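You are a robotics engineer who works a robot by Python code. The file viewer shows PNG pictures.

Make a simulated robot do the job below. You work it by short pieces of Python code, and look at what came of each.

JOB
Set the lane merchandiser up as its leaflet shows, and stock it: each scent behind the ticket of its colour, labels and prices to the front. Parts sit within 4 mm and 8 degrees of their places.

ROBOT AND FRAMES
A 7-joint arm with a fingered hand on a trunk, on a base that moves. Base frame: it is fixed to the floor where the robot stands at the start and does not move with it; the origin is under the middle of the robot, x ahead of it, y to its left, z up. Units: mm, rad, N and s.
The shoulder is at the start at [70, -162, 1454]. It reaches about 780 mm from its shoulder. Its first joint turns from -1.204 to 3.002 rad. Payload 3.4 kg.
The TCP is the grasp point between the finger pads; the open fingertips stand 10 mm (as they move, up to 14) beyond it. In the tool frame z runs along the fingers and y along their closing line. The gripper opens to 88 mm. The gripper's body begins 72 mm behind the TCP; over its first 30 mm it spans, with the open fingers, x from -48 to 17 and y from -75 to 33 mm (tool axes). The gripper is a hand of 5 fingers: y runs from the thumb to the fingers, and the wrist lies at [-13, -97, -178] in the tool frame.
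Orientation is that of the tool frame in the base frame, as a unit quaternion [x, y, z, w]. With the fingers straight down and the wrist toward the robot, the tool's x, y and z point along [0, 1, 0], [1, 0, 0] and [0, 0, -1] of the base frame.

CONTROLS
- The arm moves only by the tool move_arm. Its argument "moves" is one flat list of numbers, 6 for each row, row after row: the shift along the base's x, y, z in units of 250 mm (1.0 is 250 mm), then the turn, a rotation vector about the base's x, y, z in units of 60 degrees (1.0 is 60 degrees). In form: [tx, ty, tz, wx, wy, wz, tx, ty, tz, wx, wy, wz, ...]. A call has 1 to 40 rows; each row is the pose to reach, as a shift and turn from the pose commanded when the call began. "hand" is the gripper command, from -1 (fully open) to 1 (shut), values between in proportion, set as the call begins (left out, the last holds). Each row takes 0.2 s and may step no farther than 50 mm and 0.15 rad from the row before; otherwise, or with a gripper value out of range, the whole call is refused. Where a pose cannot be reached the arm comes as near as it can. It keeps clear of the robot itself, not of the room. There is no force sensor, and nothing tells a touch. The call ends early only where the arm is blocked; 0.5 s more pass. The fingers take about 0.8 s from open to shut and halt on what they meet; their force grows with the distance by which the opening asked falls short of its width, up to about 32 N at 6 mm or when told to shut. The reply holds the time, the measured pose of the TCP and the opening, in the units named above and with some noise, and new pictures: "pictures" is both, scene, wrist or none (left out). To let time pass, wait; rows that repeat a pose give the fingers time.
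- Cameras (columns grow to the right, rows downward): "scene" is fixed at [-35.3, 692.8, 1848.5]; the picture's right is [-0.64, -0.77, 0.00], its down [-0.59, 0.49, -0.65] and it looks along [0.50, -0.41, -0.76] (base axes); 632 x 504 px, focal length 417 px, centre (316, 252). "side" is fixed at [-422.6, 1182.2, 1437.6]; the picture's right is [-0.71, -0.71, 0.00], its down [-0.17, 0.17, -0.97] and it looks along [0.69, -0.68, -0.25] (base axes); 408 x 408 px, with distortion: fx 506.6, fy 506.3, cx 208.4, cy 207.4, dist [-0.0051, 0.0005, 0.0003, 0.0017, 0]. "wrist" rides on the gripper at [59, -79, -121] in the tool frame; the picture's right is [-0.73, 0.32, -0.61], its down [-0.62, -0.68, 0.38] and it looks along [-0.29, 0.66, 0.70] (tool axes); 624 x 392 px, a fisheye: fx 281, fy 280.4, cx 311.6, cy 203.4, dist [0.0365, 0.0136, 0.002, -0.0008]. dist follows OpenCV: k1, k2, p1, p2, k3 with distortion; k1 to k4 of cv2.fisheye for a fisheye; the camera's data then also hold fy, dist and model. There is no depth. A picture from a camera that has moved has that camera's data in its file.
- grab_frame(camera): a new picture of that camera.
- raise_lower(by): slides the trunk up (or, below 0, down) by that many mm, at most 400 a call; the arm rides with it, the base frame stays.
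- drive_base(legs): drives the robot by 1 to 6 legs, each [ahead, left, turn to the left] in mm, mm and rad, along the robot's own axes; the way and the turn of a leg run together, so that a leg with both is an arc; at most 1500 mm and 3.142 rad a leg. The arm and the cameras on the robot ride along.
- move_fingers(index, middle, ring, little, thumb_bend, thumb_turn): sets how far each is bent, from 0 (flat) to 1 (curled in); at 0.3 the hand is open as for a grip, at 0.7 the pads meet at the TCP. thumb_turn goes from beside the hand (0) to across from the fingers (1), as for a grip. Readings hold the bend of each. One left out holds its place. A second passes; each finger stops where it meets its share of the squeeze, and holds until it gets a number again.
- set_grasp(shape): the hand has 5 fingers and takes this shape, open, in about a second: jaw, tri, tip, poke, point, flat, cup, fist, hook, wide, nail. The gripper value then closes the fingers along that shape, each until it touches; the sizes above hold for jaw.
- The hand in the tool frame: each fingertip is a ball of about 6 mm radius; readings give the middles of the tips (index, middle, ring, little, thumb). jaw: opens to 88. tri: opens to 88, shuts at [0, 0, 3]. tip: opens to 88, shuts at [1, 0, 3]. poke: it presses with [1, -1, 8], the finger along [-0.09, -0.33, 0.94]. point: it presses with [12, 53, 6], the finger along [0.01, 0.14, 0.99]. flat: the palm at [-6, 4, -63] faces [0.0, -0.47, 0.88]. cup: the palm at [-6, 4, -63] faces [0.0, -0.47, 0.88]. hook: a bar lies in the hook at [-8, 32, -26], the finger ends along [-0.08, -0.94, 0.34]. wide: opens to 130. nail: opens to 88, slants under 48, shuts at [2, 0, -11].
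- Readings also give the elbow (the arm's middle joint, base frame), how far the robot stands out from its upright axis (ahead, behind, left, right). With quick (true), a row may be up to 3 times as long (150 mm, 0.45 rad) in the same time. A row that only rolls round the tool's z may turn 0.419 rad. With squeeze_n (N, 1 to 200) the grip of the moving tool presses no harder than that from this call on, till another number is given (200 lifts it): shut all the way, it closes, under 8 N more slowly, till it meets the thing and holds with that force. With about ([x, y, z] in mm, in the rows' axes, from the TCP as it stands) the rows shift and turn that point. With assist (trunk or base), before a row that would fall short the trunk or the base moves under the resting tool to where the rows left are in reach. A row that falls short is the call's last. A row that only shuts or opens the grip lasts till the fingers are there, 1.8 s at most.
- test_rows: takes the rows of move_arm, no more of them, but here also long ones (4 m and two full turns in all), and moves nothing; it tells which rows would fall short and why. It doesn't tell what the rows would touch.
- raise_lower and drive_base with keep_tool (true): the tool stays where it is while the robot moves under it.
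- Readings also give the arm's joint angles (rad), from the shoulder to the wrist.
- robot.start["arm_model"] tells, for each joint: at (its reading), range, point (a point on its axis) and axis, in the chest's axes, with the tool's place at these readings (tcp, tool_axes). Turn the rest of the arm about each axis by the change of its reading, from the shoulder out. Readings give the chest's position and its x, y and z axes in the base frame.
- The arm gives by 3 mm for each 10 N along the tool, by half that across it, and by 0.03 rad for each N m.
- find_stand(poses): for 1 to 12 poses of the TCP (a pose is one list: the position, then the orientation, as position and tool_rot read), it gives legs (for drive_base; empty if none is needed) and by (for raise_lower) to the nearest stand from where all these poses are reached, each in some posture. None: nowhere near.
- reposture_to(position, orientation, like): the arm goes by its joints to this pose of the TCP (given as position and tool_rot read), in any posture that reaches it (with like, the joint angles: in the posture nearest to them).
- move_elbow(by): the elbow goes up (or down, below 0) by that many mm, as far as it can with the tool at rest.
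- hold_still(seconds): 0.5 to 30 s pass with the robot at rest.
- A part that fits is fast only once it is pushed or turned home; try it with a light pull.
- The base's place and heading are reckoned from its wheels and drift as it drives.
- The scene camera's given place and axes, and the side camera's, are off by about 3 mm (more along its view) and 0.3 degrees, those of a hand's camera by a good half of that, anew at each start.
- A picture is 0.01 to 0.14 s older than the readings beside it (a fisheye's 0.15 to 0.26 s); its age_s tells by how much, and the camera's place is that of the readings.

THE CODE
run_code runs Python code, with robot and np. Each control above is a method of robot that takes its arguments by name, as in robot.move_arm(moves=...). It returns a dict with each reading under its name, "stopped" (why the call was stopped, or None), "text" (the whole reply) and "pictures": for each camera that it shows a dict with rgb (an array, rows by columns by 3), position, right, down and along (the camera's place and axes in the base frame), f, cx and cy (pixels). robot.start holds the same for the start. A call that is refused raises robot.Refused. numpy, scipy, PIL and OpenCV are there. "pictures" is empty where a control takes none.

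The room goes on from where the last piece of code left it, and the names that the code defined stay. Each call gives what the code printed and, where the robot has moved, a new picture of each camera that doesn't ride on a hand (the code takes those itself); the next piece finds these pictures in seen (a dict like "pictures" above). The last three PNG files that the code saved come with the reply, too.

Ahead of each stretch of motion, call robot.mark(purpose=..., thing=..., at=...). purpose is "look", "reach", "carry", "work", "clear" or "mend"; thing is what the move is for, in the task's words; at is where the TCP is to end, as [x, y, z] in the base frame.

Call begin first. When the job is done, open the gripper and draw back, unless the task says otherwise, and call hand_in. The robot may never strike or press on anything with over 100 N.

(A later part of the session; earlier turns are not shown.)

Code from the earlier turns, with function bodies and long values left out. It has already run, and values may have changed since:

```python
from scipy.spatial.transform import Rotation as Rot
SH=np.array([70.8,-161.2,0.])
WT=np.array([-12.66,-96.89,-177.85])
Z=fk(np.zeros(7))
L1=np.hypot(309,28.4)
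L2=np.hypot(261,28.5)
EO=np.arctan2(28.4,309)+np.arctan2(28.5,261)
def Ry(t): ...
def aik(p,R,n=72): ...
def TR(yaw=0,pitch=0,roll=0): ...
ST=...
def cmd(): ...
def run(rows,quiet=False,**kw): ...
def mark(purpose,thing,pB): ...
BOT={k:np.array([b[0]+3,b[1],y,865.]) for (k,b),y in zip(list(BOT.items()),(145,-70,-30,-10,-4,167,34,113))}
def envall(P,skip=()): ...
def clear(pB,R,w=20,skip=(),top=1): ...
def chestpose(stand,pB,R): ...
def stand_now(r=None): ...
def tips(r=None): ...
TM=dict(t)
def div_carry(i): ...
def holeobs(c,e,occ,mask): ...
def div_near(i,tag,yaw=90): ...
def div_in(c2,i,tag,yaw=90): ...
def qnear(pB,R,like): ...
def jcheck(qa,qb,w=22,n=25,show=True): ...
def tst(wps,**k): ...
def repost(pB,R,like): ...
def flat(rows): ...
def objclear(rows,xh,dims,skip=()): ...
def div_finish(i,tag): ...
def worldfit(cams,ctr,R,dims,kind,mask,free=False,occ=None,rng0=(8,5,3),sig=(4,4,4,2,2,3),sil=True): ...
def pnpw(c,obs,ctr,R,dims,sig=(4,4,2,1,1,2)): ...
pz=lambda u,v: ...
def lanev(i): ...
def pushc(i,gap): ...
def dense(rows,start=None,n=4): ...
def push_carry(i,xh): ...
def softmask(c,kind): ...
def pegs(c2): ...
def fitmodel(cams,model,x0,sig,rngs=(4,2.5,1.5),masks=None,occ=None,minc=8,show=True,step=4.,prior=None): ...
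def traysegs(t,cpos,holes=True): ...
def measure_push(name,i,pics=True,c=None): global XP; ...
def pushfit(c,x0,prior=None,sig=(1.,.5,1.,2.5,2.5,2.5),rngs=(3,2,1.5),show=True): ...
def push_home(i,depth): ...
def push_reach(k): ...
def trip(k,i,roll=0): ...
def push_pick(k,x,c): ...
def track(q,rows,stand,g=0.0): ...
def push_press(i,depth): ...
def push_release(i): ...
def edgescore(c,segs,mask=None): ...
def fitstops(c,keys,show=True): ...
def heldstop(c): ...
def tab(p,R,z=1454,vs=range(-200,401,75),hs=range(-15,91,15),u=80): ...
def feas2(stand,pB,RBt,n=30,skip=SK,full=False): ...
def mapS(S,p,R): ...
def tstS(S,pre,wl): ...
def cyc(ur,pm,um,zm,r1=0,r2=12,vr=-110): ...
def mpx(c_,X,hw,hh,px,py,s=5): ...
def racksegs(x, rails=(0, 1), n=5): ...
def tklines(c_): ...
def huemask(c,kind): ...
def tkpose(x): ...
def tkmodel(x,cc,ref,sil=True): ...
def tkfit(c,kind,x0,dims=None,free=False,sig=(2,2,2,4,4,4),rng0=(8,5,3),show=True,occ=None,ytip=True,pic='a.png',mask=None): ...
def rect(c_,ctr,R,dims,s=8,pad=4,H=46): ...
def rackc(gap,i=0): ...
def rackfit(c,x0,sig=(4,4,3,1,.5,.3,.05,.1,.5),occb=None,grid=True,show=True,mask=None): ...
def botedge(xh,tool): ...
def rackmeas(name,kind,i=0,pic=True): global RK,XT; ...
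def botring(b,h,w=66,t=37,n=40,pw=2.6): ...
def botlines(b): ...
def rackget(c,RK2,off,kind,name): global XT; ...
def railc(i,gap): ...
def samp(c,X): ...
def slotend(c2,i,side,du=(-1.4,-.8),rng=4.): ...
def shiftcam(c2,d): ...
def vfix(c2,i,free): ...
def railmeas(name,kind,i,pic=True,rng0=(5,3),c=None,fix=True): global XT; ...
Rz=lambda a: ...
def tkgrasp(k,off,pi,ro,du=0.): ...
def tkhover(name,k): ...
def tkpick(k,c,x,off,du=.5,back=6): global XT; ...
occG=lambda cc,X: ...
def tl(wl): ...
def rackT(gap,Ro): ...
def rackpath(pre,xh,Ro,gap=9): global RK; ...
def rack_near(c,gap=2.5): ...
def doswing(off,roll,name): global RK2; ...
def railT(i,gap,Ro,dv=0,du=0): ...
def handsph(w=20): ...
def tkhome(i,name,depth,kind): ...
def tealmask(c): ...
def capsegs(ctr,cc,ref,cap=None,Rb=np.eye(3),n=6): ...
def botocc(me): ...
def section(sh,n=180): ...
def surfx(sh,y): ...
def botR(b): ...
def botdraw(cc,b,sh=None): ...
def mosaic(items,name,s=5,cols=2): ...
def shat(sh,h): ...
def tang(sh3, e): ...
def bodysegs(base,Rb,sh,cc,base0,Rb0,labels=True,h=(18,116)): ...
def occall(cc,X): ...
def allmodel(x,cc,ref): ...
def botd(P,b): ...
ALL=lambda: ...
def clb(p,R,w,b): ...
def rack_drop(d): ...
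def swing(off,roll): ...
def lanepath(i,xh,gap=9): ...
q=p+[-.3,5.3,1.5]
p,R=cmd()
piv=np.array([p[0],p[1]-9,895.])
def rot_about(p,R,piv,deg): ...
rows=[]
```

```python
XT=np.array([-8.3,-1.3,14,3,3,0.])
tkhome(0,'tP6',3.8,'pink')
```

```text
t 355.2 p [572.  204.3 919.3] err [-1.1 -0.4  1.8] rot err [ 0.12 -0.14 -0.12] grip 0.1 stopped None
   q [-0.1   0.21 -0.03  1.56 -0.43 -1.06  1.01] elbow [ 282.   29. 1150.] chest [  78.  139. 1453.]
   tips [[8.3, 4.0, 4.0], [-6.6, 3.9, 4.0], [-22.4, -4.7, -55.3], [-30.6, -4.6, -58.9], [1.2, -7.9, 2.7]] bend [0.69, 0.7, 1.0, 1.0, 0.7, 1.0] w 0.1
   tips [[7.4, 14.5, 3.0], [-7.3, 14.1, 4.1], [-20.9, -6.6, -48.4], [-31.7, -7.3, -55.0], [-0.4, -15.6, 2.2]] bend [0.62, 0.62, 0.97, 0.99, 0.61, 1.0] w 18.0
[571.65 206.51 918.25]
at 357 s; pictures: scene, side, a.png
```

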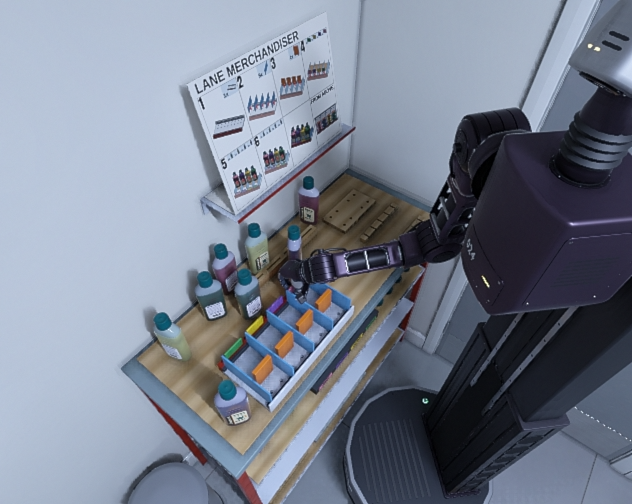

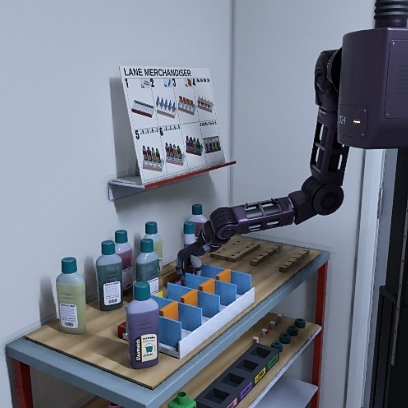

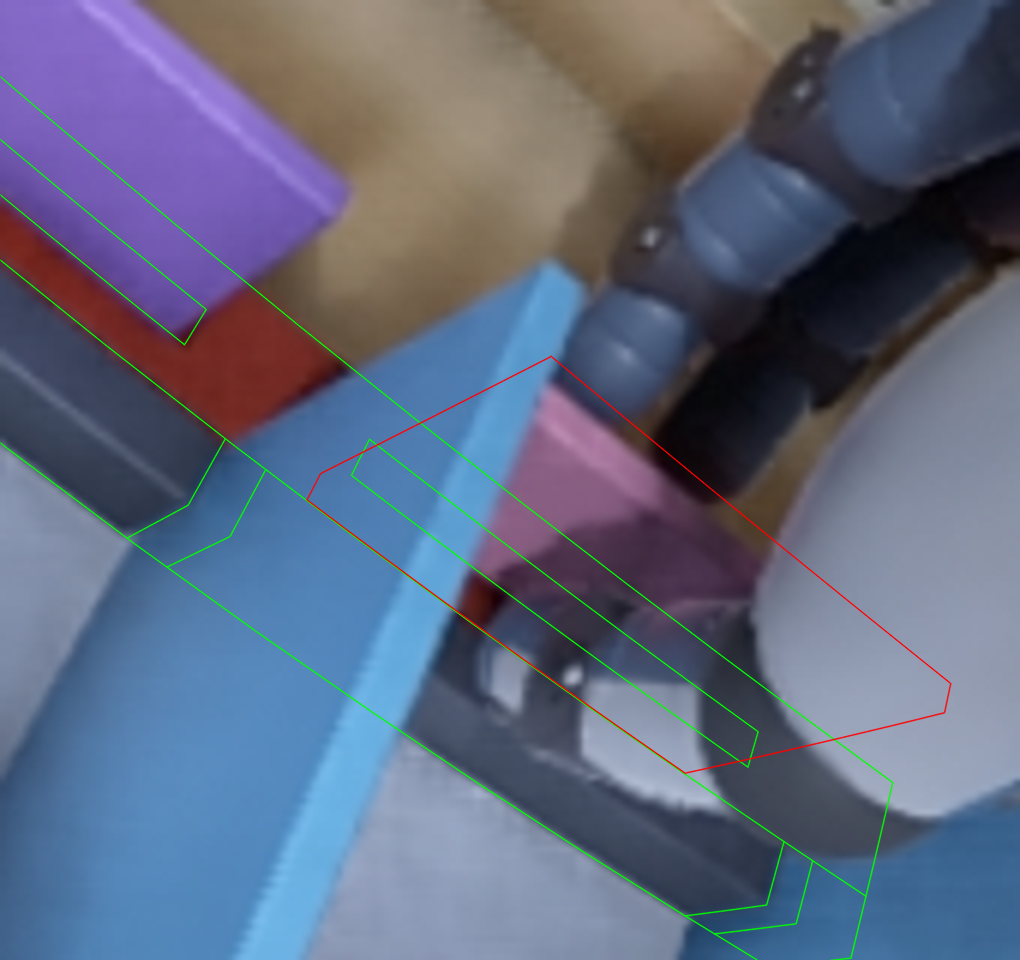

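```python
import os; print(os.cpu_count())
```

```text
2
at 357 s; pictures: none, as the robot has not moved
```

```python
import time
def vik(P,Rm,n=36,q2min=0.0,ret=False):
    """P (N,3), Rm (N,3,3) in chest axes. best margin over the elbow swivel"""
    W=P+Rm@WT; d=W-SH; D=np.linalg.norm(d,axis=1); cc=(D*D-L1*L1-L2*L2)/(2*L1*L2); ok=np.abs(cc)<1
    q4=np.arccos(np.clip(cc,-1,1))+EO
    R4=np.array([Ry(a) for a in (0,np.pi/2)]); K=np.diag([0,1.,0]); R4=K+np.cos(q4)[:,None,None]*(R4[0]-K)+np.sin(q4)[:,None,None]*(R4[1]-K)
    e0=np.array([28.4,0,-309.]); w0=e0+R4@np.array([-28.5,0,-261.]); a=w0/np.linalg.norm(w0,axis=1)[:,None]; b=d/D[:,None]
    ax=np.cross(a,b); s=np.linalg.norm(ax,axis=1); R0=Rot.from_rotvec(ax/np.maximum(s,1e-9)[:,None]*np.arctan2(s,(a*b).sum(1))[:,None]).as_matrix()
    ps=np.linspace(0,2*np.pi,n,endpoint=False); Bx=np.zeros((len(b),3,3)); Bx[:,0,1]=-b[:,2];Bx[:,0,2]=b[:,1];Bx[:,1,2]=-b[:,0]; Bx=Bx-Bx.transpose(0,2,1)
    M1=Bx@R0; M2=Bx@M1
    Rs=R0[:,None]+np.sin(ps)[None,:,None,None]*M1[:,None]+(1-np.cos(ps))[None,:,None,None]*M2[:,None]
    q2=np.arcsin(np.clip(Rs[...,1,2],-1,1)); q1=-np.arctan2(Rs[...,0,2],Rs[...,2,2]); q3=-np.arctan2(Rs[...,1,0],Rs[...,1,1])
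    fa=np.einsum('nsij,nj->nsi',Rs,R4[:,:,2]); ha=Rm@Z[1].T[:,2]
    q6=np.arccos(np.clip((fa*ha[:,None]).sum(2),-1,1))
    m=np.minimum.reduce([q1+1.15,2.97-q1,(q2-q2min)*2,1.45-q2,1.25-q3,q3+1.6,1.41-q6,np.broadcast_to(np.minimum(q4-.35,2.51-q4)[:,None],q1.shape)])
    m[~ok]=-1
    if ret:
        j=m.argmax(1); i=np.arange(len(j)); return m[i,j],np.c_[q1[i,j],q2[i,j],q3[i,j],q4,q6[i,j]],SH+Rs[i,j]@e0
    return m.max(1)
def vfe(S,P,Rm,**k):
    Rh=Rz(S[2]); return vik((np.atleast_2d(P)-[S[0],S[1],S[3]])@Rh,Rh.T@Rm,**k)
S0=stand_now(); p,R=cmd(); print(S0,vfe(S0,p[None],R[None],ret=True),ST['last']['joint angles'],Z[1].T[:,2])
o=aik(*chestpose(S0,p,R)); print(sorted([(round(m,2),q.round(2).tolist()) for m,q,e in o if q[5]<0 and q[1]>0])[-2:])
YW=np.arange(-150,151,10); PI=np.array([-10,0,10]); RL=np.arange(-70,71,10)
GR=np.array([(y,p_,r_) for y in YW for p_ in PI for r_ in RL]); GM=np.array([TR(*g) for g in GR])
t=time.time(); m=vfe(S0,np.tile([499,lanev(0),1125.],(len(GR),1)),GM); print(time.time()-t,len(GR))
def table(m,pi=0,fmt=lambda v:'%4d'%round(v*100) if v>0 else '   .'):
    M=m.reshape(len(YW),len(PI),len(RL))[:,list(PI).index(pi)]
    print('roll '+''.join('%4d'%r for r in RL))
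    for y,row in zip(YW,M):
        if (row>0).any(): print('%4d '%y+''.join(fmt(v) for v in row))
table(m)
table(vfe(S0,np.tile([537,lanev(3),1125.],(len(GR),1)),GM))
```

```text
(np.float64(78.51606118990902), np.float64(139.49803525336446), np.float64(44.409693002337576), np.float64(1452.6648236193312)) (array([0.35]), array([[-0.1 ,  0.21, -0.04,  1.56,  1.06]]), array([[  67.46, -225.59, -303.53]])) [-0.103, 0.211, -0.033, 1.555, -0.426, -1.056, 1.016] [-0.  -0.6 -0.8]
[(np.float64(0.41), [-0.1, 0.1, 0.09, 1.56, -0.47, -1.0, 0.88]), (np.float64(0.44), [-0.09, 0.04, 0.16, 1.56, -0.49, -0.97, 0.81])]
0.035245656967163086 1395
roll  -70 -60 -50 -40 -30 -20 -10   0  10  20  30  40  50  60  70
 -60    .   .   .   .   .   .   .   .   .   .   .   .   .   5  18
 -50    .   .   .   .   .   .   .   .   .   .   .   .   6  16  25
 -40    .   .   .   .   .   .   .   .   .   .   .   2   6  13  23
 -30    .   .   .   .   .   .   .   .   .   .   .   0   5  13  23
 -20    .   .   .   .   .   .   .   .   .   .   .   1   7  15  25
 -10    .   .   .   .   .   .   .   .   .   .   .   3  10  19  30
   0    .   .   .   .   .   .   .   .   .   .   2   8  16  26  37
  10    .   .   .   .   .   .   .   .   1   3   7  14  23  33  45
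  20    .   .   .   .   .   .   .   .   3   7  13  22  32  43  54
  30    .   .   .   .   .   .   .   2   6  12  21  30  41  53  57
  40    4   .   .   .   .   .   1   5  11  19  28  39  51  56  57
  50   13  15   6   .   .   .   3   8  16  26  37  49  53  50  43
  60   21  12   5   .   .   0   5  13  22  33  44  42  41  40  33
  70   17   8   2   .   .   2   9  18  29  41  41  39  33  28  24
  80   15   6   1   .   1   6  14  24  35  34  30  26  27  23  12
  90   15   7   3   2   4  10  19  30  29  27  26  22  20  12   .
 100   17  10   6   6   9  16  25  30  28  27  18  18  12   .   .
 110   22  15  12  12  15  22  31  29  26  17  17  14   .   .   .
 120   29  22  19  19  22  29  30  28  17  17  15   0   .   .   .
 130   37  31  27  27  30  32  29  18  19  18   3   .   .   .   .
 140   46  40  36  35  37  29  22  18  18   6   .   .   .   .   .
 150   45  48  46  43  29  27  16  14  10   .   .   .   .   .   .
roll  -70 -60 -50 -40 -30 -20 -10   0  10  20  30  40  50  60  70
 -40    .   .   .   .   .   .   .   .   .   .   .   .   .   1  14
 -30    .   .   .   .   .   .   .   .   .   .   .   .   8  16  32
 -20    .   .   .   .   .   .   .   .   .   .   .   0  21  33  51
 -10    .   .   .   .   .   .   .   .   .   .   .  10  32  50  63
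   0    .   .   .   .   .   .   .   .   .   .   4  20  42  58  65
  10    .   .   .   .   .   .   .   .   .   5  21  37  57  63  70
  20    .   .   .   .   .   .   .   .   6  20  35  56  64  70  78
  30    .   .   .   .   .   .   .   3  15  29  51  65  72  80  90
  40    .   .   .   .   .   .   .   9  28  42  55  63  71  80  81
  50    .   .   .   .   .   .   6  23  34  53  60  64  71  72  74
  60    .   .   .   .   .   7  18  28  43  51  59  66  67  65  55
  70    9  13   5   4   5  15  28  37  50  49  54  55  51  41  31
  80   26  26  17  12  17  28  34  44  49  47  43  40  36  19   .
  90   43  40  28  23  28  35  42  48  47  44  40  29  11   .   .
 100   59  53  38  39  42  46  48  47  43  36  24  12   .   .   .
 110   58  54  54  54  53  52  49  43  34  22  13   .   .   .   .
 120   60  57  57  61  53  51  47  36  23  16   .   .   .   .   .
 130   65  62  63  67  53  49  40  26  19   .   .   .   .   .   .
 140   73  70  70  66  51  47  31  20   6   .   .   .   .   .   .
 150   77  71  63  58  48  37  20  12   .   .   .   .   .   .   .
at 357 s; pictures: none, as the robot has not moved
```

```python
HG=168.  # TCP height above the bottle's base
LANE={'pink':0,'purple':1,'yellow':2,'green':3}; UB={'b':498.5,'f':537.5}
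def colr(n): return n[:-1]
def envd2(P,bots,skip=()):
    global BOT
    sv=BOT; BOT=bots
    try: return envall(P,skip)
    finally: BOT=sv
def clrm(P,Rm,w,bots,own=None,skip=()):
    S=handsph(w); X=(P[:,None]+np.einsum('nij,kj->nki',Rm,S[:,:3])); n,k=X.shape[:2]
    d=np.min(list(envd2(X.reshape(-1,3),bots,skip).values()),0).reshape(n,k)-S[:,3]
    if own is not None:
        do=botd(X.reshape(-1,3),own).reshape(n,k)-S[:,3]; tipm=(S[:,2]>-30)&(S[:,0]>-10)&(S[:,3]<9.6)
        do[:,tipm]=99; d=np.minimum(d,do+4)
    return d.min(1)
def slot(l,row): return np.array([UB[row],lanev(l),0,884.])
def wrapd(a): return (a+180)%360-180
def tray_state(l,row):
    d={}
    for j in range(4):
        if row=='f' or j!=l: d['b%d'%j]=slot(j,'b')
        if row=='f' and j!=l: d['f%d'%j]=slot(j,'f')
    return d
OPT={}
for n,b in BOT.items():
    others={k:v for k,v in BOT.items() if k!=n}
    if n=='pinkA': others={k:v for k,v in others.items() if k!='greenB'}
    pk=np.tile([b[0],b[1],865+HG],(len(GR),1))
    cp=np.minimum(clrm(pk,GM,50,others,b),clrm(pk+[0,0,12],GM,50,others))
    for row in 'bf':
        l=LANE[colr(n)]; s_=slot(l,row); pl=np.tile([s_[0],s_[1],884+HG],(len(GR),1)); G2=Rz(-b[2])@GM
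        st_=tray_state(l,row)
        cq=np.minimum(clrm(pl,G2,44,st_,s_),clrm(pl+[0,0,70],G2,44,st_))
        OPT[n,row]=(cp,cq,pk[0],pl[0],G2)
    print(n,b[2].round(),'pick clearance'); table(np.where(cp>5,cp,-1),fmt=lambda v:'%4d'%v if v>0 else '   .') if n in('pinkA','greenA','yellowB','pinkB') else None
l=1; s_=slot(l,'f'); pl=np.tile([s_[0],s_[1],884+HG],(len(GR),1)); cq=clrm(pl,GM,44,tray_state(l,'f'),s_); print('front place'); table(cq,fmt=lambda v:'%4d'%v if v>1 else '   .')
s_=slot(l,'b'); pl=np.tile([s_[0],s_[1],884+HG],(len(GR),1)); cq=clrm(pl,GM,44,tray_state(l,'b'),s_); print('back place'); table(cq,fmt=lambda v:'%4d'%v if v>1 else '   .')
```

```text
.   .   .   .   .   .   .   .   .   .   .   .   .
greenB -7.0 pick clearance
pinkA 1.0 pick clearance
roll  -70 -60 -50 -40 -30 -20 -10   0  10  20  30  40  50  60  70
-130    .   .   .   .   .   .   .   .   .   .   .   .   7   .   .
-120    .   .   .   .   .   .   .   .   .   .   .  13  11   .   .
-110    .   .   .   .   .   .   .   .   .   .   6  13  14   5   .
-100    .   .   .   .   .   .   .   .   .   .  12  13  14  14  12
 -90    .   .   .   .   .   .   .   .   .  10  12  13  14  14  11
 -80    .   .   .   .   .   .   .   .   .  10  12  13  14  14   9
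 -70    .   .   .   .   .   .   .   .  10   7   8  13  14  13   8
 -60    .   .   .   .   .   .   .   9   .   .   .   9  14  13   7
 -50    .   .   .   .   .   .   9   5   .   .   .   .  14  12   7
 -40    .   .   .   .   .   .   7   .   .   .   .   .   9   9   .
 -10    .   5   6   6   .   .   .   .   .   .   .   .   .   .   .
   0    .   9   9   9   .   .   .   .   .   .   .   .   .   .   .
  10    .   8  11  11   7   .   .   .   .   .   .   .   .   .   .
  20    .   9  12  11   5   .   .   .   .   .   .   .   .   .   .
  30    .   7  13  11   .   .   .   .   .   .   .   .   .   .   .
  40    .   7  15   .   .   .   .   .   .   .   .   .   .   .   .
  50    .   8   9   .   .   .   .   .   .   .   .   .   .   .   .
  60    8  12   .   .   .   .   .   .   .   .   .   .   .   .   .
  70   13  14   .   .   .   .   .   .   .   .   .   .   .   .   .
  80   13  14   .   .   .   .   .   .   .   .   .   .   .   .   .
  90   13  11   .   .   .   .   .   .   .   .   .   .   .   .   .
 100    7   .   .   .   .   .   .   .   .   .   .   .   .   .   .
yellowB 167.0 pick clearance
roll  -70 -60 -50 -40 -30 -20 -10   0  10  20  30  40  50  60  70
-140    .   .   .   .   .   .   .   .   .   .   .   .   .   5   .
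-130    .   .   .   .   .   .   .   .   .   .   .   .   .   6   .
 -90    .   .   .   .   .   .   .   .   .   .   .   .   .   .   8
 -40    .   .   .   .   .   .   .   .   .   .   .  11   .   .   .
 -30    .   .   .   .   .   .   .   .   .   .   .   9   8   .   .
 -20    .   .   .   .   .   .   .   .   .   .   .   .  11   .   .
 -10    .   .   .   .   .   .   .   .   .   .   .   .   7   .   .
   0    .   .   .   .   .   .   .   .   .   .   .   .   .   .   8
  20    8  12   .   .   .   .   .   .   .   .   .   .   .   .   .
  30   13  14   .   .   .   .   .   .   .   .   .   .   .   .   .
  40   13  14   7   .   .   .   .   .   .   .   .   .   .   .   .
  50   13  14   9   .   .   .   .   .   .   .   .   .   .   .   .
  60   13  14  10   .   .   .   .   .   .   .   .   .   .   .   .
  70   13  14   9   .   .   .   .   .   .   .   .   .   .   .   .
  80    5  14   6   .   .   .   .   .   .   .   .   .   .   .   .
  90    .  14   .   .   .   .   .   .   .   .   .   .   .   .   .
 100    .  14   .   .   .   .   .   .   .   .   .   .   .   .   .
purpleB 33.0 pick clearance
pinkB 109.0 pick clearance
roll  -70 -60 -50 -40 -30 -20 -10   0  10  20  30  40  50  60  70
 -90    .   .   .   .   .   .   .   .   .   .   .   .   .   .   6
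 -80    .   .   .   .   .   .   .   .   .   .   .   .   .  11   6
 -70    .   .   .   .   .   .   .   .   .   .   .   .   .  12   7
 -60    .   .   .   .   .   .   .   .   .   .   .   .  11  13   8
 -50    .   .   .   .   .   .   .   .   .   .   .   .  14  14   9
 -40    .   .   .   .   .   .   .   .   .   .   .   6  14  14  10
 -30    .   .   .   .   .   .   .   .   .   .   .   5  14  14  11
 -20    .   .   .   .   .   .   .   .   .   .   .   .  14  14  12
 -10    .   .   .   .   .   .   .   .   .   .   .   .   .  14  12
   0    .   .   .   .   .   .   .   .   .   .   .   .   .   5   6
  10   13   .   .   .   .   .   .   .   .   .   .   .   .   .   .
  20   13  11   .   .   .   .   .   .   .   .   .   .   .   .   .
  30   13  14   .   .   .   .   .   .   .   .   .   .   .   .   .
  40   13  14   5   .   .   .   .   .   .   .   .   .   .   .   .
  50   13  14   6   .   .   .   .   .   .   .   .   .   .   .   .
  60   13  14   7   .   .   .   .   .   .   .   .   .   .   .   .
  70   13  14   6   .   .   .   .   .   .   .   .   .   .   .   .
  80   13  14   .   .   .   .   .   .   .   .   .   .   .   .   .
  90   13  14   .   .   .   .   .   .   .   .   .   .   .   .   .
 100   13  12   .   .   .   .   .   .   .   .   .   .   .   .   .
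 110   13   .   .   .   .   .   .   .   .   .   .   .   .   .   .
 120    8   .   .   .   .   .   .   .   .   .   .   .   .   .   .
 130    8   .   .   .   .   .   .   .   .   .   .   .   .   .   .
 140   13   .   .   .   .   .   .   .   .   .   .   .   .   .   .
 150   10   .   .   .   .   .   .   .   .   .   .   .   .   .   .
front place
roll  -70 -60 -50 -40 -30 -20 -10   0  10  20  30  40  50  60  70
-120    .   .   .   .   3   3   3   2   .   .   .   .   .   .   .
-110    .   .   .   5   8   8   6   2   .   .   .   .   .   .   .
-100   13  14  14  14  13  11   7   2   .   .   .   .   .   .   .
 -90   13  14  15  15  14  13   8   3   .   .   .   .   .   .   .
 -80   13  14  15  15  14  13  11   6   2   .   .   .   .   .   .
 -70   13  14  15  15  14  13  12   8   3   .   .   .   .   .   .
 -60   10  10  10  10  10  11  11  10   5   1   .   .   .   .   .
 -50    5   5   5   5   6   6   6   6   4   1   .   .   .   .   .
 -40    .   .   .   .   1   1   1   1   .   .   .   .   .   .   .
  40    .   .   .   .   .   .   .   .   1   1   1   .   .   .   .
  50    .   .   .   .   .   .   3   5   6   6   6   5   5   5   5
  60    .   .   .   .   1   4   7  10  10  10  10  10   .   .  10
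  70    .   .   .   1   5   8  11  11  10  10  12   .   .   .   9
  80    .   .   1   5   9  13  12  11  10  10   .   .   .   .   9
  90    .   .   2   7  10  13  12  11  10  10   .   .   .   .   .
 100    .   .   .   2   5   9  11  11  10   1   .   .   .   .   .
 110    .   .   .   .   .   4   6   9   9   .   .   .   .   .   .
 120    .   .   .   .   .   .   1   4   4   .   .   .   .   .   .
back place
roll  -70 -60 -50 -40 -30 -20 -10   0  10  20  30  40  50  60  70
-150    .   .   .   .   3   9  12  11  10  10  12  10   9   .   .
-140    .   .   .   .   2   3  12  11  10  10  12  13  13   2   .
-130    .   .   .   .   6   1  12  11  10  10  12  13  14  10   7
-120    .   .   .   .  10  12  12  11  10  10  12  13  14  14  12
-110    .   .   .  15  14  13  12  11  10  10  12  13  14  14  12
-100   13  14  15  15  14  13  12  11  10  10  12  13  14  14  12
 -90   13  14  15  15  14  13  12  11  10  10  12  13  14  14  11
 -80   13  14  15  15  14  13  12  11  10  10  12  13  14  14   9
 -70   13  14  15  15  14  13  12  11  10  10  12  13  14  13   8
 -60   12  13  15  15  14  13  12  11  10  10  12  13  14  12   7
 -50    6   9  13  15  14  13  12  11  10  10  12  13  10   8   7
 -40    .   .   2  15  14  13  12  11  10  10   7   3   .   .   .
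 -30    .   .   .  15  14  13  12  11  10   6   .   .   .   .   .
 -20    .   .   7  15  14  13  12  11  10   4   .   .   .   .   .
 -10    .   4  14  15  14  13  12  11  10   6   .   .   .   .   .
   0    .   5  15  15  14  13  12  11  10  10   3   .   .   .   .
  10    .   .  11  15  14  13  12  11  10  10   4   .   .   .   .
  20    .   .   9  15  14  13  12  11  10  10   6   3   .   .   .
  30    .   .   8  15  14  13  12  11  10  10  12  10   9   .   .
  40    .   3   9  14  14  13  12  11  10  10  12  13  13   2   .
  50    7   8  11  15  14  13  12  11  10  10  12  13  14  10   7
  60   13  14  14  15  14  13  12  11  10  10  12  13  14  14  12
  70   13  14  15  15  14  13  12  11  10  10  12  13   8   3  12
  80   13  14  15  15  14  13  12  11  10  10  12   6   .   .  10
  90   13  14  15  15  14  13  12  11  10  10  12   .   .   .   9
 100   13  14  15  15  14  13  12  11  10  10   1   .   .   .   9
 110   13  14  15  15  14  13  12  11  10  10   .   .   .   .   8
 120   12  13  15  15  14  13  12  11  10  10   .   .   .   .   7
 130    6   9  13  15  14  13  12  11  10   8   .   .   .   .   4
 140    .   5  12  15  14  13  12  11  10   5   .   .   .   .   .
 150    .   3  11  15  14  13  12  11  10   6   .   .   .   .   .
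at 357 s; pictures: none, as the robot has not moved
```

```python
STN=[(u,v,h,z) for u in (85,30) for v in (20,140,260,380,500,620) for h in (-20,0,22,44.4,66) for z in (1453,)]
RES={}
t=time.time()
for key,(cp,cq,pk,pl,G2) in OPT.items():
    ok=np.where((cp>=7)&(cq>=7))[0]
    if not len(ok): print(key,'none'); continue
    n=len(ok); P=np.vstack([np.tile(x,(n,1)) for x in (pk,pk+[-15,0,70],pl+[0,0,70],pl)]); Rm=np.concatenate([GM[ok],GM[ok],G2[ok],G2[ok]])
    M=np.array([vfe(S,P,Rm,n=30).reshape(4,n).min(0) for S in STN]); RES[key]=(ok,M)
print(time.time()-t)
keys=list(RES)
print(' '*22+' '.join('%8s'%(k[0][:3]+k[0][-1]+k[1]) for k in keys))
for i,S in enumerate(STN):
    row=[]
    for k in keys:
        ok,M=RES[k]; sc=M[i]-.002*np.abs(GR[ok,2])-.004*np.abs(GR[ok,1]); j=sc.argmax()
        row.append('%3d/%-4d'%(M[i,j]*100,GR[ok[j],2]) if M[i,j]>.05 else '    .   ')
    print('%4d %4d %4d        '%S[:3]+' '.join(row))
```

```text
70    40/-40      .        .   
  85  260   22            .        .     39/40    30/30    56/-50   50/-20   56/30    52/-20   33/70       .        .        .     38/70    25/-20      .        .   
  85  260   44         13/60       .     53/50    51/50    26/0     36/0     29/-10   37/-10   27/70       .        .        .     29/70    10/-20      .        .   
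  85  260   66            .     10/-10   27/0     26/0     24/0     29/0     30/40    28/-10    8/-60      .        .        .     15/70     7/-30      .        .   
  85  380  -20            .        .        .        .        .        .     39/-50   32/-40      .        .        .        .     44/-70   10/-30      .        .   
  85  380    0            .        .     11/50     8/50    60/-60   55/-30   55/40    56/-30   40/-70      .        .        .     27/-10   28/-20      .        .   
  85  380   22         23/70       .     42/50    33/0     47/-50   42/0     45/30    48/-10   45/-70      .        .        .     31/70    24/-20      .        .   
  85  380   44         20/70     8/-20   33/10    32/10    37/-50   29/0     36/40    29/-10   19/-60      .     10/50       .     12/0     15/-20      .        .   
  85  380   66          7/10     6/-20   14/0     13/0     25/-50   27/-10   12/-10   16/0        .        .        .        .        .        .        .        .   
  85  500  -20          9/-40      .        .        .     21/-50   16/-30   57/-50   60/-40   10/50       .        .        .     37/-50      .        .        .   
  85  500    0         28/60       .     44/50    37/30    56/-60   51/0     55/20    51/0     53/60       .        .        .     28/0        .        .        .   
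  85  500   22         15/0        .     40/50    35/30    49/-60   44/-10   44/40    42/0     37/50       .        .        .     21/0     12/-20      .        .   
  85  500   44         16/10    12/-20   17/0     17/0     26/10    29/0     33/40    28/0     19/-30      .      5/50       .     16/0      6/-20      .        .   
  85  500   66            .        .        .        .     10/0     13/-10      .        .        .        .        .        .        .        .        .        .   
  85  620  -20         11/10     9/10    18/40    12/20    42/-50   36/-30   52/-40   52/-40      .        .        .        .     20/-50      .        .        .   
  85  620    0         28/60    16/10    26/0     34/20    52/20    55/-30   48/10    55/-40   54/40    13/0        .        .     32/60       .        .        .   
  85  620   22         20/0     10/10    27/0     28/0     40/0     44/-20   42/20    41/-30   47/70    16/0        .        .     25/-30    5/0        .        .   
  85  620   44         16/30     7/10     6/0      9/0     17/0     18/-10   17/0     18/-10   22/-40    9/0        .        .      9/0        .        .        .   
  85  620   66          5/0        .        .        .        .        .        .        .      6/30       .        .        .        .        .        .        .   
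  30   20  -20            .        .        .        .        .        .        .        .        .        .        .        .        .        .        .        .   
  30   20    0            .        .        .        .        .        .        .        .        .        .        .        .        .        .        .        .   
  30   20   22            .        .        .        .        .        .        .        .        .        .        .        .     45/-50   51/-40      .        .   
  30   20   44            .        .        .        .        .        .     64/40    58/0     28/-60      .        .        .     57/-70   49/-40      .        .   
  30   20   66            .        .        .        .     57/-50   52/-30   77/-70   63/-30   31/-70      .        .        .     39/-70   39/-30      .        .   
  30  140  -20            .        .        .        .        .        .        .        .        .        .        .        .        .        .        .        .   
  30  140    0            .        .        .        .        .        .        .        .        .        .        .        .     32/-30   29/-40      .        .   
  30  140   22            .        .        .        .        .        .     50/40    40/0     25/40       .        .        .     49/-70   48/-30      .        .   
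  30  140   44            .        .        .        .     64/-40   62/-20   70/40    66/-30   32/70       .        .        .     42/-70   32/-20      .        .   
  30  140   66          5/10       .     53/50    43/30    58/-50   52/-20   57/30    55/-20   25/70       .        .        .     14/-10   25/-20      .        .   
  30  260  -20            .        .        .        .        .        .        .        .        .        .        .        .     19/-50      .        .        .   
  30  260    0            .        .        .        .        .        .     37/30    19/0        .        .        .        .     50/-70   37/-40      .        .   
  30  260   22            .        .        .        .     61/30    61/-30   67/30    65/-30   35/70       .        .        .     41/70    38/-30      .        .   
  30  260   44          7/10       .     44/-40   47/40    56/-50   52/-10   54/30    50/0     38/-60      .        .        .     35/70    28/-20      .        .   
  30  260   66          7/10     5/-10   29/0     33/10    49/-50   42/0     38/30    41/0      9/50       .        .        .     22/70    14/-20      .        .   
  30  380  -20            .        .        .        .        .        .     16/-60    5/-40      .        .        .        .     32/-60      .        .        .   
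  30  380    0            .        .        .        .     36/-50   30/-30   59/-50   62/-40   26/50       .        .        .     49/-70    8/-30      .        .   
  30  380   22          8/0        .     35/0     38/0     49/-10   56/0     54/40    51/0     46/-70      .        .        .     25/10    24/-20      .        .   
  30  380   44         11/0        .     37/-10   35/-10   55/-50   47/-10   52/40    49/10    22/50       .     12/50       .     22/-10   19/-20      .        .   
  30  380   66         14/10       .     15/0     15/0     26/0     31/0     18/0     18/0     14/-30      .        .        .        .        .        .        .   
  30  500  -20            .        .        .        .        .        .     44/-60   37/-40      .        .        .        .     25/-50      .        .        .   
  30  500    0         10/0        .     30/40    25/30    48/0     55/-30   56/20    63/-30   28/50       .        .        .     33/-50      .        .        .   
  30  500   22         15/0        .     46/-70   30/20    55/30    47/0     51/30    45/0     49/60       .        .        .     26/0        .        .        .   
  30  500   44         17/0      6/-20   21/-10   24/0     33/0     44/10    38/0     38/0     29/-50      .        .        .     17/0        .        .        .   
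  30  500   66         12/-30      .      5/-20    5/-30   14/0     12/-10    8/0        .      9/-50    5/0        .        .        .        .        .        .   
  30  620  -20          9/0      6/10       .        .        .        .     53/-50      .        .        .        .        .        .        .        .        .   
  30  620    0         16/0     11/10    34/0     34/-10   52/-50   46/-40   51/20    51/-30      .        .        .        .     23/-50      .        .        .   
  30  620   22         24/0     19/10    29/0     29/0     53/20    54/-20   49/20    48/-30   46/-50   14/0        .        .     26/-50      .        .        .   
  30  620   44         23/40       .     10/0     13/0     26/-10   24/0     24/0     24/0     30/70    17/0        .        .     22/-50      .        .        .   
  30  620   66            .        .        .        .     11/-20      .     13/-40      .      7/60       .        .        .        .        .        .        .
at 357 s; pictures: none, as the robot has not moved
```

```python
def best(key,S,cmin=7,top=3,lam=.002):
    cp,cq,pk,pl,G2=OPT[key]; ok=np.where((cp>=cmin)&(cq>=cmin))[0]; n=len(ok)
    if not n: return []
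    P=np.vstack([np.tile(x,(n,1)) for x in (pk,pk+[-15,0,70],pl+[0,0,70],pl)]); Rm=np.concatenate([GM[ok],GM[ok],G2[ok],G2[ok]])
    M=vfe(S,P,Rm,n=48).reshape(4,n).min(0); sc=np.minimum(M,.3)-lam*np.abs(GR[ok,2])-2*lam*np.abs(GR[ok,1])
    return [(GR[ok[j]].tolist(),round(float(M[j]),2),int(min(cp[ok[j]],cq[ok[j]]))) for j in np.argsort(-sc)[:top] if M[j]>.03]
for S in (S0,(60,300,44.4,1453),(50,400,30,1453),(60,540,22,1453)):
    print(np.round(S))
    for k in OPT: 
        b=best(k,S)
        if b: print('  ',k,b)
```

```text
[  79.  139.   44. 1453.]
   ('yellowA', 'b') [([0, 0, 30], 0.32, 12), ([-10, 0, 30], 0.29, 12), ([20, 10, 20], 0.33, 10)]
   ('yellowA', 'f') [([0, 0, 30], 0.32, 7), ([-10, 0, 30], 0.29, 12), ([10, 10, 20], 0.34, 10)]
   ('greenA', 'b') [([50, 0, -10], 0.31, 12), ([30, 10, 0], 0.35, 11), ([60, 0, -20], 0.32, 13)]
   ('greenA', 'f') [([30, 0, 0], 0.34, 11), ([50, 0, -10], 0.4, 12), ([40, 0, -10], 0.29, 12)]
   ('greenB', 'b') [([80, 0, -10], 0.38, 8), ([90, 0, -20], 0.39, 13), ([30, 0, 20], 0.33, 10)]
   ('greenB', 'f') [([50, 0, 0], 0.29, 9), ([70, 0, -10], 0.36, 12), ([80, 0, -10], 0.4, 8)]
   ('pinkA', 'b') [([-50, 0, 70], 0.27, 7), ([-50, 10, 70], 0.31, 9), ([60, 10, -70], 0.28, 11)]
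   ('purpleB', 'b') [([100, 0, -70], 0.28, 13), ([110, 0, -70], 0.27, 13), ([100, 0, -60], 0.25, 14)]
   ('purpleB', 'f') [([100, 0, -20], 0.24, 7), ([110, -10, -20], 0.25, 9), ([130, -10, -30], 0.26, 7)]
[  60.  300.   44. 1453.]
   ('purpleA', 'b') [([150, -10, 10], 0.08, 10), ([140, -10, 10], 0.06, 10)]
   ('yellowA', 'b') [([20, 0, 0], 0.3, 11), ([30, 0, 0], 0.3, 11), ([40, 0, -10], 0.34, 12)]
   ('yellowA', 'f') [([20, 0, 0], 0.3, 11), ([30, 0, 0], 0.29, 11), ([10, 0, 10], 0.34, 10)]
   ('greenA', 'b') [([30, 0, 0], 0.27, 11), ([50, 0, -10], 0.28, 12), ([50, -10, 0], 0.29, 7)]
   ('greenA', 'f') [([30, 0, 0], 0.37, 11), ([40, 0, -10], 0.34, 12), ([50, 0, -10], 0.39, 12)]
   ('greenB', 'b') [([80, 0, -10], 0.31, 8), ([100, 0, -20], 0.32, 11), ([50, 0, 0], 0.25, 11)]
   ('greenB', 'f') [([50, 0, 0], 0.34, 9), ([70, 0, -10], 0.39, 12), ([60, 0, -10], 0.33, 10)]
   ('pinkA', 'b') [([-60, 0, 70], 0.24, 7), ([-70, 10, 70], 0.28, 11), ([-70, 0, 70], 0.23, 8)]
   ('purpleB', 'b') [([-20, 10, 70], 0.3, 8), ([-30, 0, 70], 0.24, 8), ([-20, 0, 70], 0.23, 7)]
   ('purpleB', 'f') [([100, 0, -20], 0.19, 7), ([110, -10, -20], 0.22, 9), ([100, 10, -20], 0.22, 7)]
[  50  400   30 1453]
   ('purpleA', 'b') [([150, 0, 0], 0.11, 11), ([140, 0, 10], 0.11, 10), ([150, -10, 0], 0.12, 11)]
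   ('yellowA', 'b') [([30, 0, -10], 0.3, 12), ([20, 0, 0], 0.28, 11), ([30, 0, 0], 0.28, 11)]
   ('yellowA', 'f') [([30, 0, -10], 0.29, 9), ([0, 0, 10], 0.29, 10), ([20, 0, 0], 0.27, 11)]
   ('greenA', 'b') [([30, 0, 0], 0.32, 11), ([50, 0, -10], 0.33, 12), ([10, 0, 10], 0.3, 10)]
   ('greenA', 'f') [([30, 0, 0], 0.41, 11), ([30, 0, -10], 0.36, 8), ([40, 0, -10], 0.41, 12)]
   ('greenB', 'b') [([50, 0, 0], 0.3, 11), ([70, 0, -10], 0.31, 12), ([80, 0, -10], 0.36, 8)]
   ('greenB', 'f') [([50, 0, 0], 0.39, 9), ([70, 0, -10], 0.41, 12), ([60, 0, -10], 0.38, 10)]
   ('pinkA', 'b') [([-40, 0, 60], 0.36, 9), ([80, 0, -60], 0.34, 14), ([90, 0, -60], 0.42, 11)]
   ('yellowB', 'b') [([-120, 10, 50], 0.08, 9)]
   ('purpleB', 'b') [([80, 0, -10], 0.2, 9), ([100, 0, -20], 0.2, 12), ([80, 10, -10], 0.21, 13)]
   ('purpleB', 'f') [([110, -10, -30], 0.28, 9), ([100, 0, -20], 0.2, 7), ([100, -10, -20], 0.23, 8)]
[  60  540   22 1453]
   ('purpleA', 'b') [([130, 0, 0], 0.23, 11), ([150, 0, -10], 0.24, 12), ([120, 0, 10], 0.22, 10)]
   ('purpleA', 'f') [([90, -10, 10], 0.07, 8)]
   ('yellowA', 'b') [([20, 0, -10], 0.32, 12), ([10, 0, 0], 0.27, 11), ([-10, 0, 10], 0.29, 10)]
   ('yellowA', 'f') [([20, 0, -10], 0.28, 12), ([10, 0, 0], 0.26, 11), ([30, 0, -20], 0.29, 7)]
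   ('greenA', 'b') [([30, 0, 0], 0.37, 11), ([20, 0, 0], 0.31, 11), ([50, 0, -10], 0.38, 12)]
   ('greenA', 'f') [([30, 0, 0], 0.39, 11), ([30, 0, -10], 0.4, 8), ([40, 0, -10], 0.4, 12)]
   ('greenB', 'b') [([50, 0, 0], 0.34, 11), ([40, 0, 0], 0.28, 11), ([80, 0, -10], 0.31, 8)]
   ('greenB', 'f') [([50, 0, 0], 0.37, 9), ([70, 0, -10], 0.34, 12), ([60, 0, -10], 0.4, 10)]
   ('pinkA', 'b') [([0, 10, -20], 0.31, 7), ([-60, 0, 40], 0.36, 9), ([30, 0, -40], 0.31, 11)]
   ('purpleB', 'b') [([20, 0, 0], 0.24, 11), ([10, 0, 10], 0.25, 10), ([40, 0, -10], 0.25, 12)]
at 357 s; pictures: none, as the robot has not moved
```

```python
YW2=np.arange(-120,141,5); G3=np.array([(y,p_,r_) for y in YW2 for p_ in (-5,0,5,10) for r_ in list(range(-80,-44,5))+list(range(45,81,5))]); M3=np.array([TR(*g) for g in G3])
def flh(Rm): a=-(Rm@Z[1].T[:,2]); return np.degrees(np.arctan2(a[...,1],a[...,0]))
def pull_search(n,spot,offs,bots,S,d1s,top=4):
    b=bots[n]; oth={k:v for k,v in bots.items() if k!=n}; pk=np.array([b[0],b[1],865+HG]); N=len(G3); T_=lambda x:np.tile(x,(N,1))
    cl=np.min([clrm(T_(pk),M3,50,oth,b)]+[clrm(T_(pk+o),M3,32,oth) for o in offs],0)
    ik=np.min([vfe(S,T_(pk+o),M3) for o in [np.zeros(3)]+offs],0); ok=np.where((cl>9)&(ik>.1))[0]
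    print(n,'picks',len(ok),'flange headings',flh(M3[ok]).min().round(),flh(M3[ok]).max().round())
    for d1 in d1s:
        R2=Rz(d1)@M3[ok]; ps=np.tile([spot[0],spot[1],865+HG],(len(ok),1))
        c2_=clrm(ps,R2,50,oth,np.array([spot[0],spot[1],b[2]+d1,865])); i2=np.minimum(vfe(S,ps,R2),vfe(S,ps+[0,0,40],R2))
        sc=np.minimum(np.minimum(ik[ok],i2),.3)+.015*np.minimum(np.minimum(cl[ok],c2_),14)-.003*np.abs(G3[ok,1])
        print('  turn',d1,'->',round(wrapd(b[2]+d1)),[(G3[ok[j]].tolist(),round(ik[ok[j]],2).item(),round(i2[j],2).item(),int(cl[ok[j]]),int(c2_[j])) for j in np.argsort(-sc)[:top]])
A_=np.array
for sp in ((470,70),(520,30)):
    print(sp); pull_search('pinkB',sp,[A_([0,0,25]),A_([-30,0,38]),A_([-70,0,45])],BOT,S0,(-40,-60,-80,-109),top=3)
for sp in ((520,60),(470,70)):
    print(sp); pull_search('yellowB',sp,[A_([0,0,20]),A_([-3,0,42]),A_([-50,15,50])],BOT,S0,(-50,-70,-90,80,100),top=3)
```

```text
(470, 70)
pinkB picks 562 flange headings -45.0 58.0
  turn -40 -> 69 [([-25, 0, 65], 0.45, 0.3, 13, 13), ([90, 0, -70], 0.45, 0.3, 13, 13), ([95, 0, -70], 0.45, 0.3, 13, 13)]
  turn -60 -> 49 [([100, 0, -65], 0.44, 0.27, 13, 13), ([100, 5, -65], 0.38, 0.27, 14, 14), ([100, 0, -70], 0.44, 0.26, 13, 13)]
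  turn -80 -> 29 [([110, -5, -70], 0.19, 0.03, 12, 12), ([105, 5, -65], 0.16, 0.01, 12, 14), ([105, 0, -70], 0.26, -0.04, 13, 13)]
  turn -109 -> 0 [([100, 0, -65], 0.44, -0.3, 13, 13), ([100, 5, -65], 0.38, -0.31, 14, 14), ([100, 0, -70], 0.44, -0.31, 13, 13)]
(520, 30)
pinkB picks 562 flange headings -45.0 58.0
  turn -40 -> 69 [([-25, 0, 60], 0.45, 0.33, 14, 14), ([80, 0, -65], 0.45, 0.31, 13, 13), ([75, 0, -65], 0.46, 0.3, 13, 13)]
  turn -60 -> 49 [([95, 0, -65], 0.44, 0.3, 13, 13), ([100, 0, -65], 0.44, 0.31, 13, 13), ([100, 0, -70], 0.44, 0.36, 13, 13)]
  turn -80 -> 29 [([110, -5, -70], 0.19, 0.15, 12, 12), ([100, 0, -65], 0.44, 0.11, 13, 13), ([105, 5, -65], 0.16, 0.13, 12, 14)]
  turn -109 -> 0 [([105, 0, -70], 0.26, -0.14, 13, 13), ([105, 5, -65], 0.16, -0.13, 12, 14), ([110, -5, -70], 0.19, -0.12, 12, 12)]
(520, 60)
yellowB picks 94 flange headings -23.0 55.0
  turn -50 -> 117 [([0, 5, 70], 0.56, 0.3, 9, 9), ([5, 10, 70], 0.38, 0.29, 10, 10), ([0, 10, 70], 0.52, 0.32, 9, 10)]
  turn -70 -> 97 [([5, 10, 70], 0.38, 0.34, 10, 10), ([0, 5, 70], 0.56, 0.26, 9, 9), ([0, 10, 70], 0.52, 0.23, 9, 10)]
  turn -90 -> 77 [([5, 10, 70], 0.38, 0.04, 10, 10), ([0, 5, 70], 0.56, -0.02, 9, 9), ([0, 10, 70], 0.52, -0.03, 9, 10)]
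  turn 80 -> -113 [([55, 0, -75], 0.48, 0.31, 12, 12), ([45, 0, -75], 0.39, 0.33, 12, 12), ([50, 0, -75], 0.42, 0.33, 12, 12)]
  turn 100 -> -93 [([40, 0, -75], 0.31, 0.29, 12, 12), ([40, -5, -80], 0.3, 0.29, 11, 11), ([45, 0, -75], 0.39, 0.25, 12, 12)]
(470, 70)
yellowB picks 94 flange headings -23.0 55.0
  turn -50 -> 117 [([0, 5, 70], 0.56, 0.23, 9, 9), ([0, 10, 70], 0.52, 0.25, 9, 10), ([5, 10, 70], 0.38, 0.21, 10, 10)]
  turn -70 -> 97 [([5, 10, 70], 0.38, 0.25, 10, 10), ([0, 5, 70], 0.56, 0.17, 9, 9), ([0, 10, 70], 0.52, 0.14, 9, 10)]
  turn -90 -> 77 [([5, 10, 70], 0.38, -0.06, 10, 10), ([0, 5, 70], 0.56, -0.09, 9, 9), ([0, 10, 70], 0.52, -0.11, 9, 10)]
  turn 80 -> -113 [([45, 5, -75], 0.38, 0.3, 12, 12), ([45, 0, -75], 0.39, 0.29, 12, 12), ([45, 0, -80], 0.36, 0.29, 11, 11)]
  turn 100 -> -93 [([40, 0, -75], 0.31, 0.24, 12, 12), ([40, 0, -80], 0.32, 0.24, 11, 11), ([40, 5, -75], 0.34, 0.23, 12, 12)]
at 357 s; pictures: none, as the robot has not moved
```

```python
G4=np.array([(y,p_,r_) for y in np.arange(-130,166,5) for p_ in (-10,-5,0,5,10) for r_ in range(-35,36,5)]); M4=np.array([TR(*g) for g in G4])
def optset(b,tgt,oth,tray,cmin=7,G=G4,M=M4,hg=HG):
    N=len(G); T_=lambda x:np.tile(x,(N,1)); pk=np.array([b[0],b[1],b[3]+hg]); pl=np.array([tgt[0],tgt[1],tgt[3]+hg]); M2=Rz(tgt[2]-b[2])@M
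    al={**oth,**tray}
    cl=np.minimum.reduce([clrm(T_(pk),M,50,al,b),clrm(T_(pk+[0,0,30]),M,50,al),clrm(T_(pl),M2,44,al,tgt),clrm(T_(pl+[0,0,70]),M2,44,al)])
    ok=np.where(cl>=cmin)[0]; n=len(ok)
    return dict(G=G[ok],cl=cl[ok],n=n,P=np.vstack([np.tile(x,(n,1)) for x in (pk,pk+[-10,0,75],pl+[0,0,68],pl)]),R=np.concatenate([M[ok],M[ok],M2[ok],M2[ok]]))
def bestS(o,S,top=1,n=36):
    if not o['n']: return [(-1,None,0)]
    m=vfe(S,o['P'],o['R'],n=n).reshape(4,-1).min(0); sc=np.minimum(m,.3)+.01*np.minimum(o['cl'],12)-.001*np.abs(o['G'][:,2])-.003*np.abs(o['G'][:,1])
    return [(round(float(m[j]),2),o['G'][j].tolist(),int(o['cl'][j])) for j in np.argsort(-sc)[:top]]
back={'b%d'%j:slot(j,'b') for j in range(4)}; F=lambda *js:{'f%d'%j:slot(j,'f') for j in js}; sub=lambda *ns:{n:BOT[n] for n in ns}
V=[optset(BOT['purpleA'],slot(1,'f'),sub('pinkA','greenA','yellowA'),back),optset(BOT['pinkA'],slot(0,'f'),sub('yellowA'),{**back,**F(1,3)}),optset(BOT['greenA'],slot(3,'f'),sub('pinkA','yellowA'),{**back,**F(1)}),optset(BOT['yellowA'],slot(2,'f'),{},{**back,**F(0,1,3)})]
Pw=np.array([500,70,45,865.]); b3={k:v for k,v in back.items() if k!='b1'}
X1=[optset(BOT['purpleA'],slot(1,'b'),sub('purpleB','greenA','yellowA'),b3),optset(BOT['purpleB'],slot(1,'f'),{'P':Pw},back),optset(Pw,slot(0,'f'),{},{**back,**F(1)}),V[2],V[3]]
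print([o['n'] for o in V],[o['n'] for o in X1])
def thin(o,k=150):
    if o['n']<=k: return o
    i=np.linspace(0,o['n']-1,k).astype(int); n=o['n']; I=np.concatenate([i+n*j for j in range(4)])
    return dict(G=o['G'][i],cl=o['cl'][i],n=k,P=o['P'][I],R=o['R'][I])
for nm,L,vs in (('V',V,range(540,761,55)),('X1',X1,range(330,551,55))):
    L2_=[thin(o) for o in L]; out=[]
    for u in (85,45,5):
        for v in vs:
            for h in (0,12,24,36,48):
                S=(u,v,h,1453); r=[bestS(o,S,n=24)[0] for o in L2_]; out.append((min(x[0] for x in r),S,r))
    for o in sorted(out,key=lambda x:-x[0])[:4]: print(nm,o)
```

```text
[759, 2, 247, 640] [3748, 239, 793, 247, 640]
V (0.18, (85, 705, 24, 1453), [(0.18, [95, 5, 0], 7), (0.22, [-60, 10, 0], 7), (0.31, [30, 0, 0], 11), (0.22, [5, -5, -5], 11)])
V (0.13, (85, 705, 12, 1453), [(0.18, [90, 0, 5], 8), (0.13, [-60, 10, 0], 7), (0.33, [55, 0, -20], 13), (0.27, [0, 0, -10], 12)])
V (0.1, (85, 650, 36, 1453), [(0.1, [90, 0, 5], 8), (0.13, [-60, 10, 0], 7), (0.29, [55, 0, -30], 12), (0.17, [-5, 10, -5], 12)])
V (0.08, (85, 650, 24, 1453), [(0.08, [90, -5, 0], 9), (0.1, [-60, 10, 0], 7), (0.39, [30, 0, 0], 11), (0.3, [-15, 5, 10], 11)])
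X1 (0.12, (45, 385, 24, 1453), [(0.12, [95, 5, 35], 13), (0.24, [115, -10, -30], 11), (0.21, [120, -10, -30], 8), (0.44, [30, 0, 0], 11), (0.32, [30, 0, 0], 11)])
X1 (0.12, (5, 385, 24, 1453), [(0.12, [95, 5, 35], 13), (0.26, [105, -10, -25], 8), (0.2, [120, -10, -30], 8), (0.42, [30, 0, 0], 11), (0.32, [0, 0, 10], 10)])
X1 (0.12, (5, 385, 36, 1453), [(0.13, [95, 5, 35], 13), (0.28, [105, -10, -30], 7), (0.12, [120, -10, -30], 8), (0.34, [30, 0, 0], 11), (0.29, [20, 0, -10], 12)])
X1 (0.11, (85, 440, 0, 1453), [(0.11, [95, 5, 35], 13), (0.32, [105, -10, -30], 7), (0.15, [125, -5, -25], 11), (0.38, [30, 0, 0], 11), (0.32, [-15, 0, 35], 10)])
at 357 s; pictures: none, as the robot has not moved
```

```python
def show(nm,o,top=4): print(nm,o['n'],bestS(o,S0,top,n=48))
show('greenB>3b',optset(BOT['greenB'],slot(3,'b'),{k:v for k,v in BOT.items() if k!='greenB'},{}))
rest=sub('greenA','yellowA','purpleB')
for h1 in (55,70,85,100):
    mid=np.array([517.5,lanev(1),h1,884.]); tr={k:back[k] for k in ('b0','b2','b3')}
    show('purpleA>mid %d'%h1,optset(BOT['purpleA'],mid,rest,tr),2); show('     >1b',optset(mid,slot(1,'b'),rest,tr),2)
for P_ in ((520,30,45),(520,30,30),(560,0,30),(480,40,45)):
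    Pw=np.array(list(P_)+[865.]); show('P%s>0f'%(P_,),optset(Pw,slot(0,'f'),{},{**back,**F(1)}),2)
show('purpleB>1f',optset(BOT['purpleB'],slot(1,'f'),{'P':Pw},back))
show('greenA>3f',optset(BOT['greenA'],slot(3,'f'),sub('yellowA'),{**back,**F(0,1,2)}))
show('yellowA>2f',optset(BOT['yellowA'],slot(2,'f'),sub('greenA'),{**back,**F(0,1,3)}))
for h1 in (-100,-85,-70):
    mid=np.array([517.5,lanev(2),h1,884.]); show('yB mid %d>2b'%h1,optset(mid,slot(2,'b'),sub('pinkA','greenA','purpleB'),{'b3':back['b3']}),2)
```

```text
greenB>3b 2748 [(0.38, [85, 0, -15], 12), (0.33, [80, 0, -15], 12), (0.34, [85, 0, -20], 13), (0.41, [95, 0, -20], 13)]
purpleA>mid 55 3683 [(0.23, [140, 0, 0], 11), (0.23, [145, 0, -5], 11)]
     >1b 3480 [(0.31, [135, 0, 0], 11), (0.3, [145, 0, -5], 11)]
purpleA>mid 70 3738 [(0.27, [145, 0, -5], 11), (0.27, [135, 0, 0], 11)]
     >1b 3410 [(0.26, [140, 0, 0], 11), (0.26, [135, 0, 5], 10)]
purpleA>mid 85 3782 [(0.3, [135, 0, 0], 11), (0.31, [130, 0, 0], 11)]
     >1b 3368 [(0.22, [145, 0, 0], 11), (0.23, [140, -5, 0], 11)]
purpleA>mid 100 3831 [(0.34, [120, 0, 0], 11), (0.37, [125, 0, 0], 11)]
     >1b 3348 [(0.17, [155, 0, -5], 11), (0.17, [145, 0, 0], 11)]
P(520, 30, 45)>0f 698 [(0.18, [115, 0, -5], 11), (0.21, [110, 0, -10], 9)]
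P(520, 30, 30)>0f 764 [(0.22, [95, 0, 0], 11), (0.21, [100, 0, -5], 11)]
P(560, 0, 30)>0f 618 [(0.21, [100, 0, -5], 11), (0.21, [90, 0, 0], 10)]
P(480, 40, 45)>0f 865 [(0.17, [115, 0, -10], 11), (0.16, [105, 0, 5], 10)]
purpleB>1f 239 [(0.28, [120, -10, -25], 11), (0.26, [115, -5, -25], 10), (0.26, [105, -5, -20], 9), (0.25, [110, -5, -25], 10)]
greenA>3f 244 [(0.34, [30, 0, 0], 11), (0.36, [45, 0, -10], 12), (0.4, [50, 0, -10], 12), (0.37, [40, 0, -5], 11)]
yellowA>2f 640 [(0.31, [-5, 0, 30], 12), (0.36, [-10, 0, 35], 12), (0.29, [-10, 0, 30], 12), (0.31, [-10, 5, 30], 12)]
yB mid -100>2b 4049 [(0.19, [55, 5, -5], 11), (0.19, [35, 0, 10], 10)]
yB mid -85>2b 4078 [(0.31, [55, 10, 0], 11), (0.29, [30, 0, 20], 10)]
yB mid -70>2b 4095 [(0.33, [65, 0, 0], 11), (0.33, [80, 0, -10], 12)]
at 357 s; pictures: none, as the robot has not moved
```

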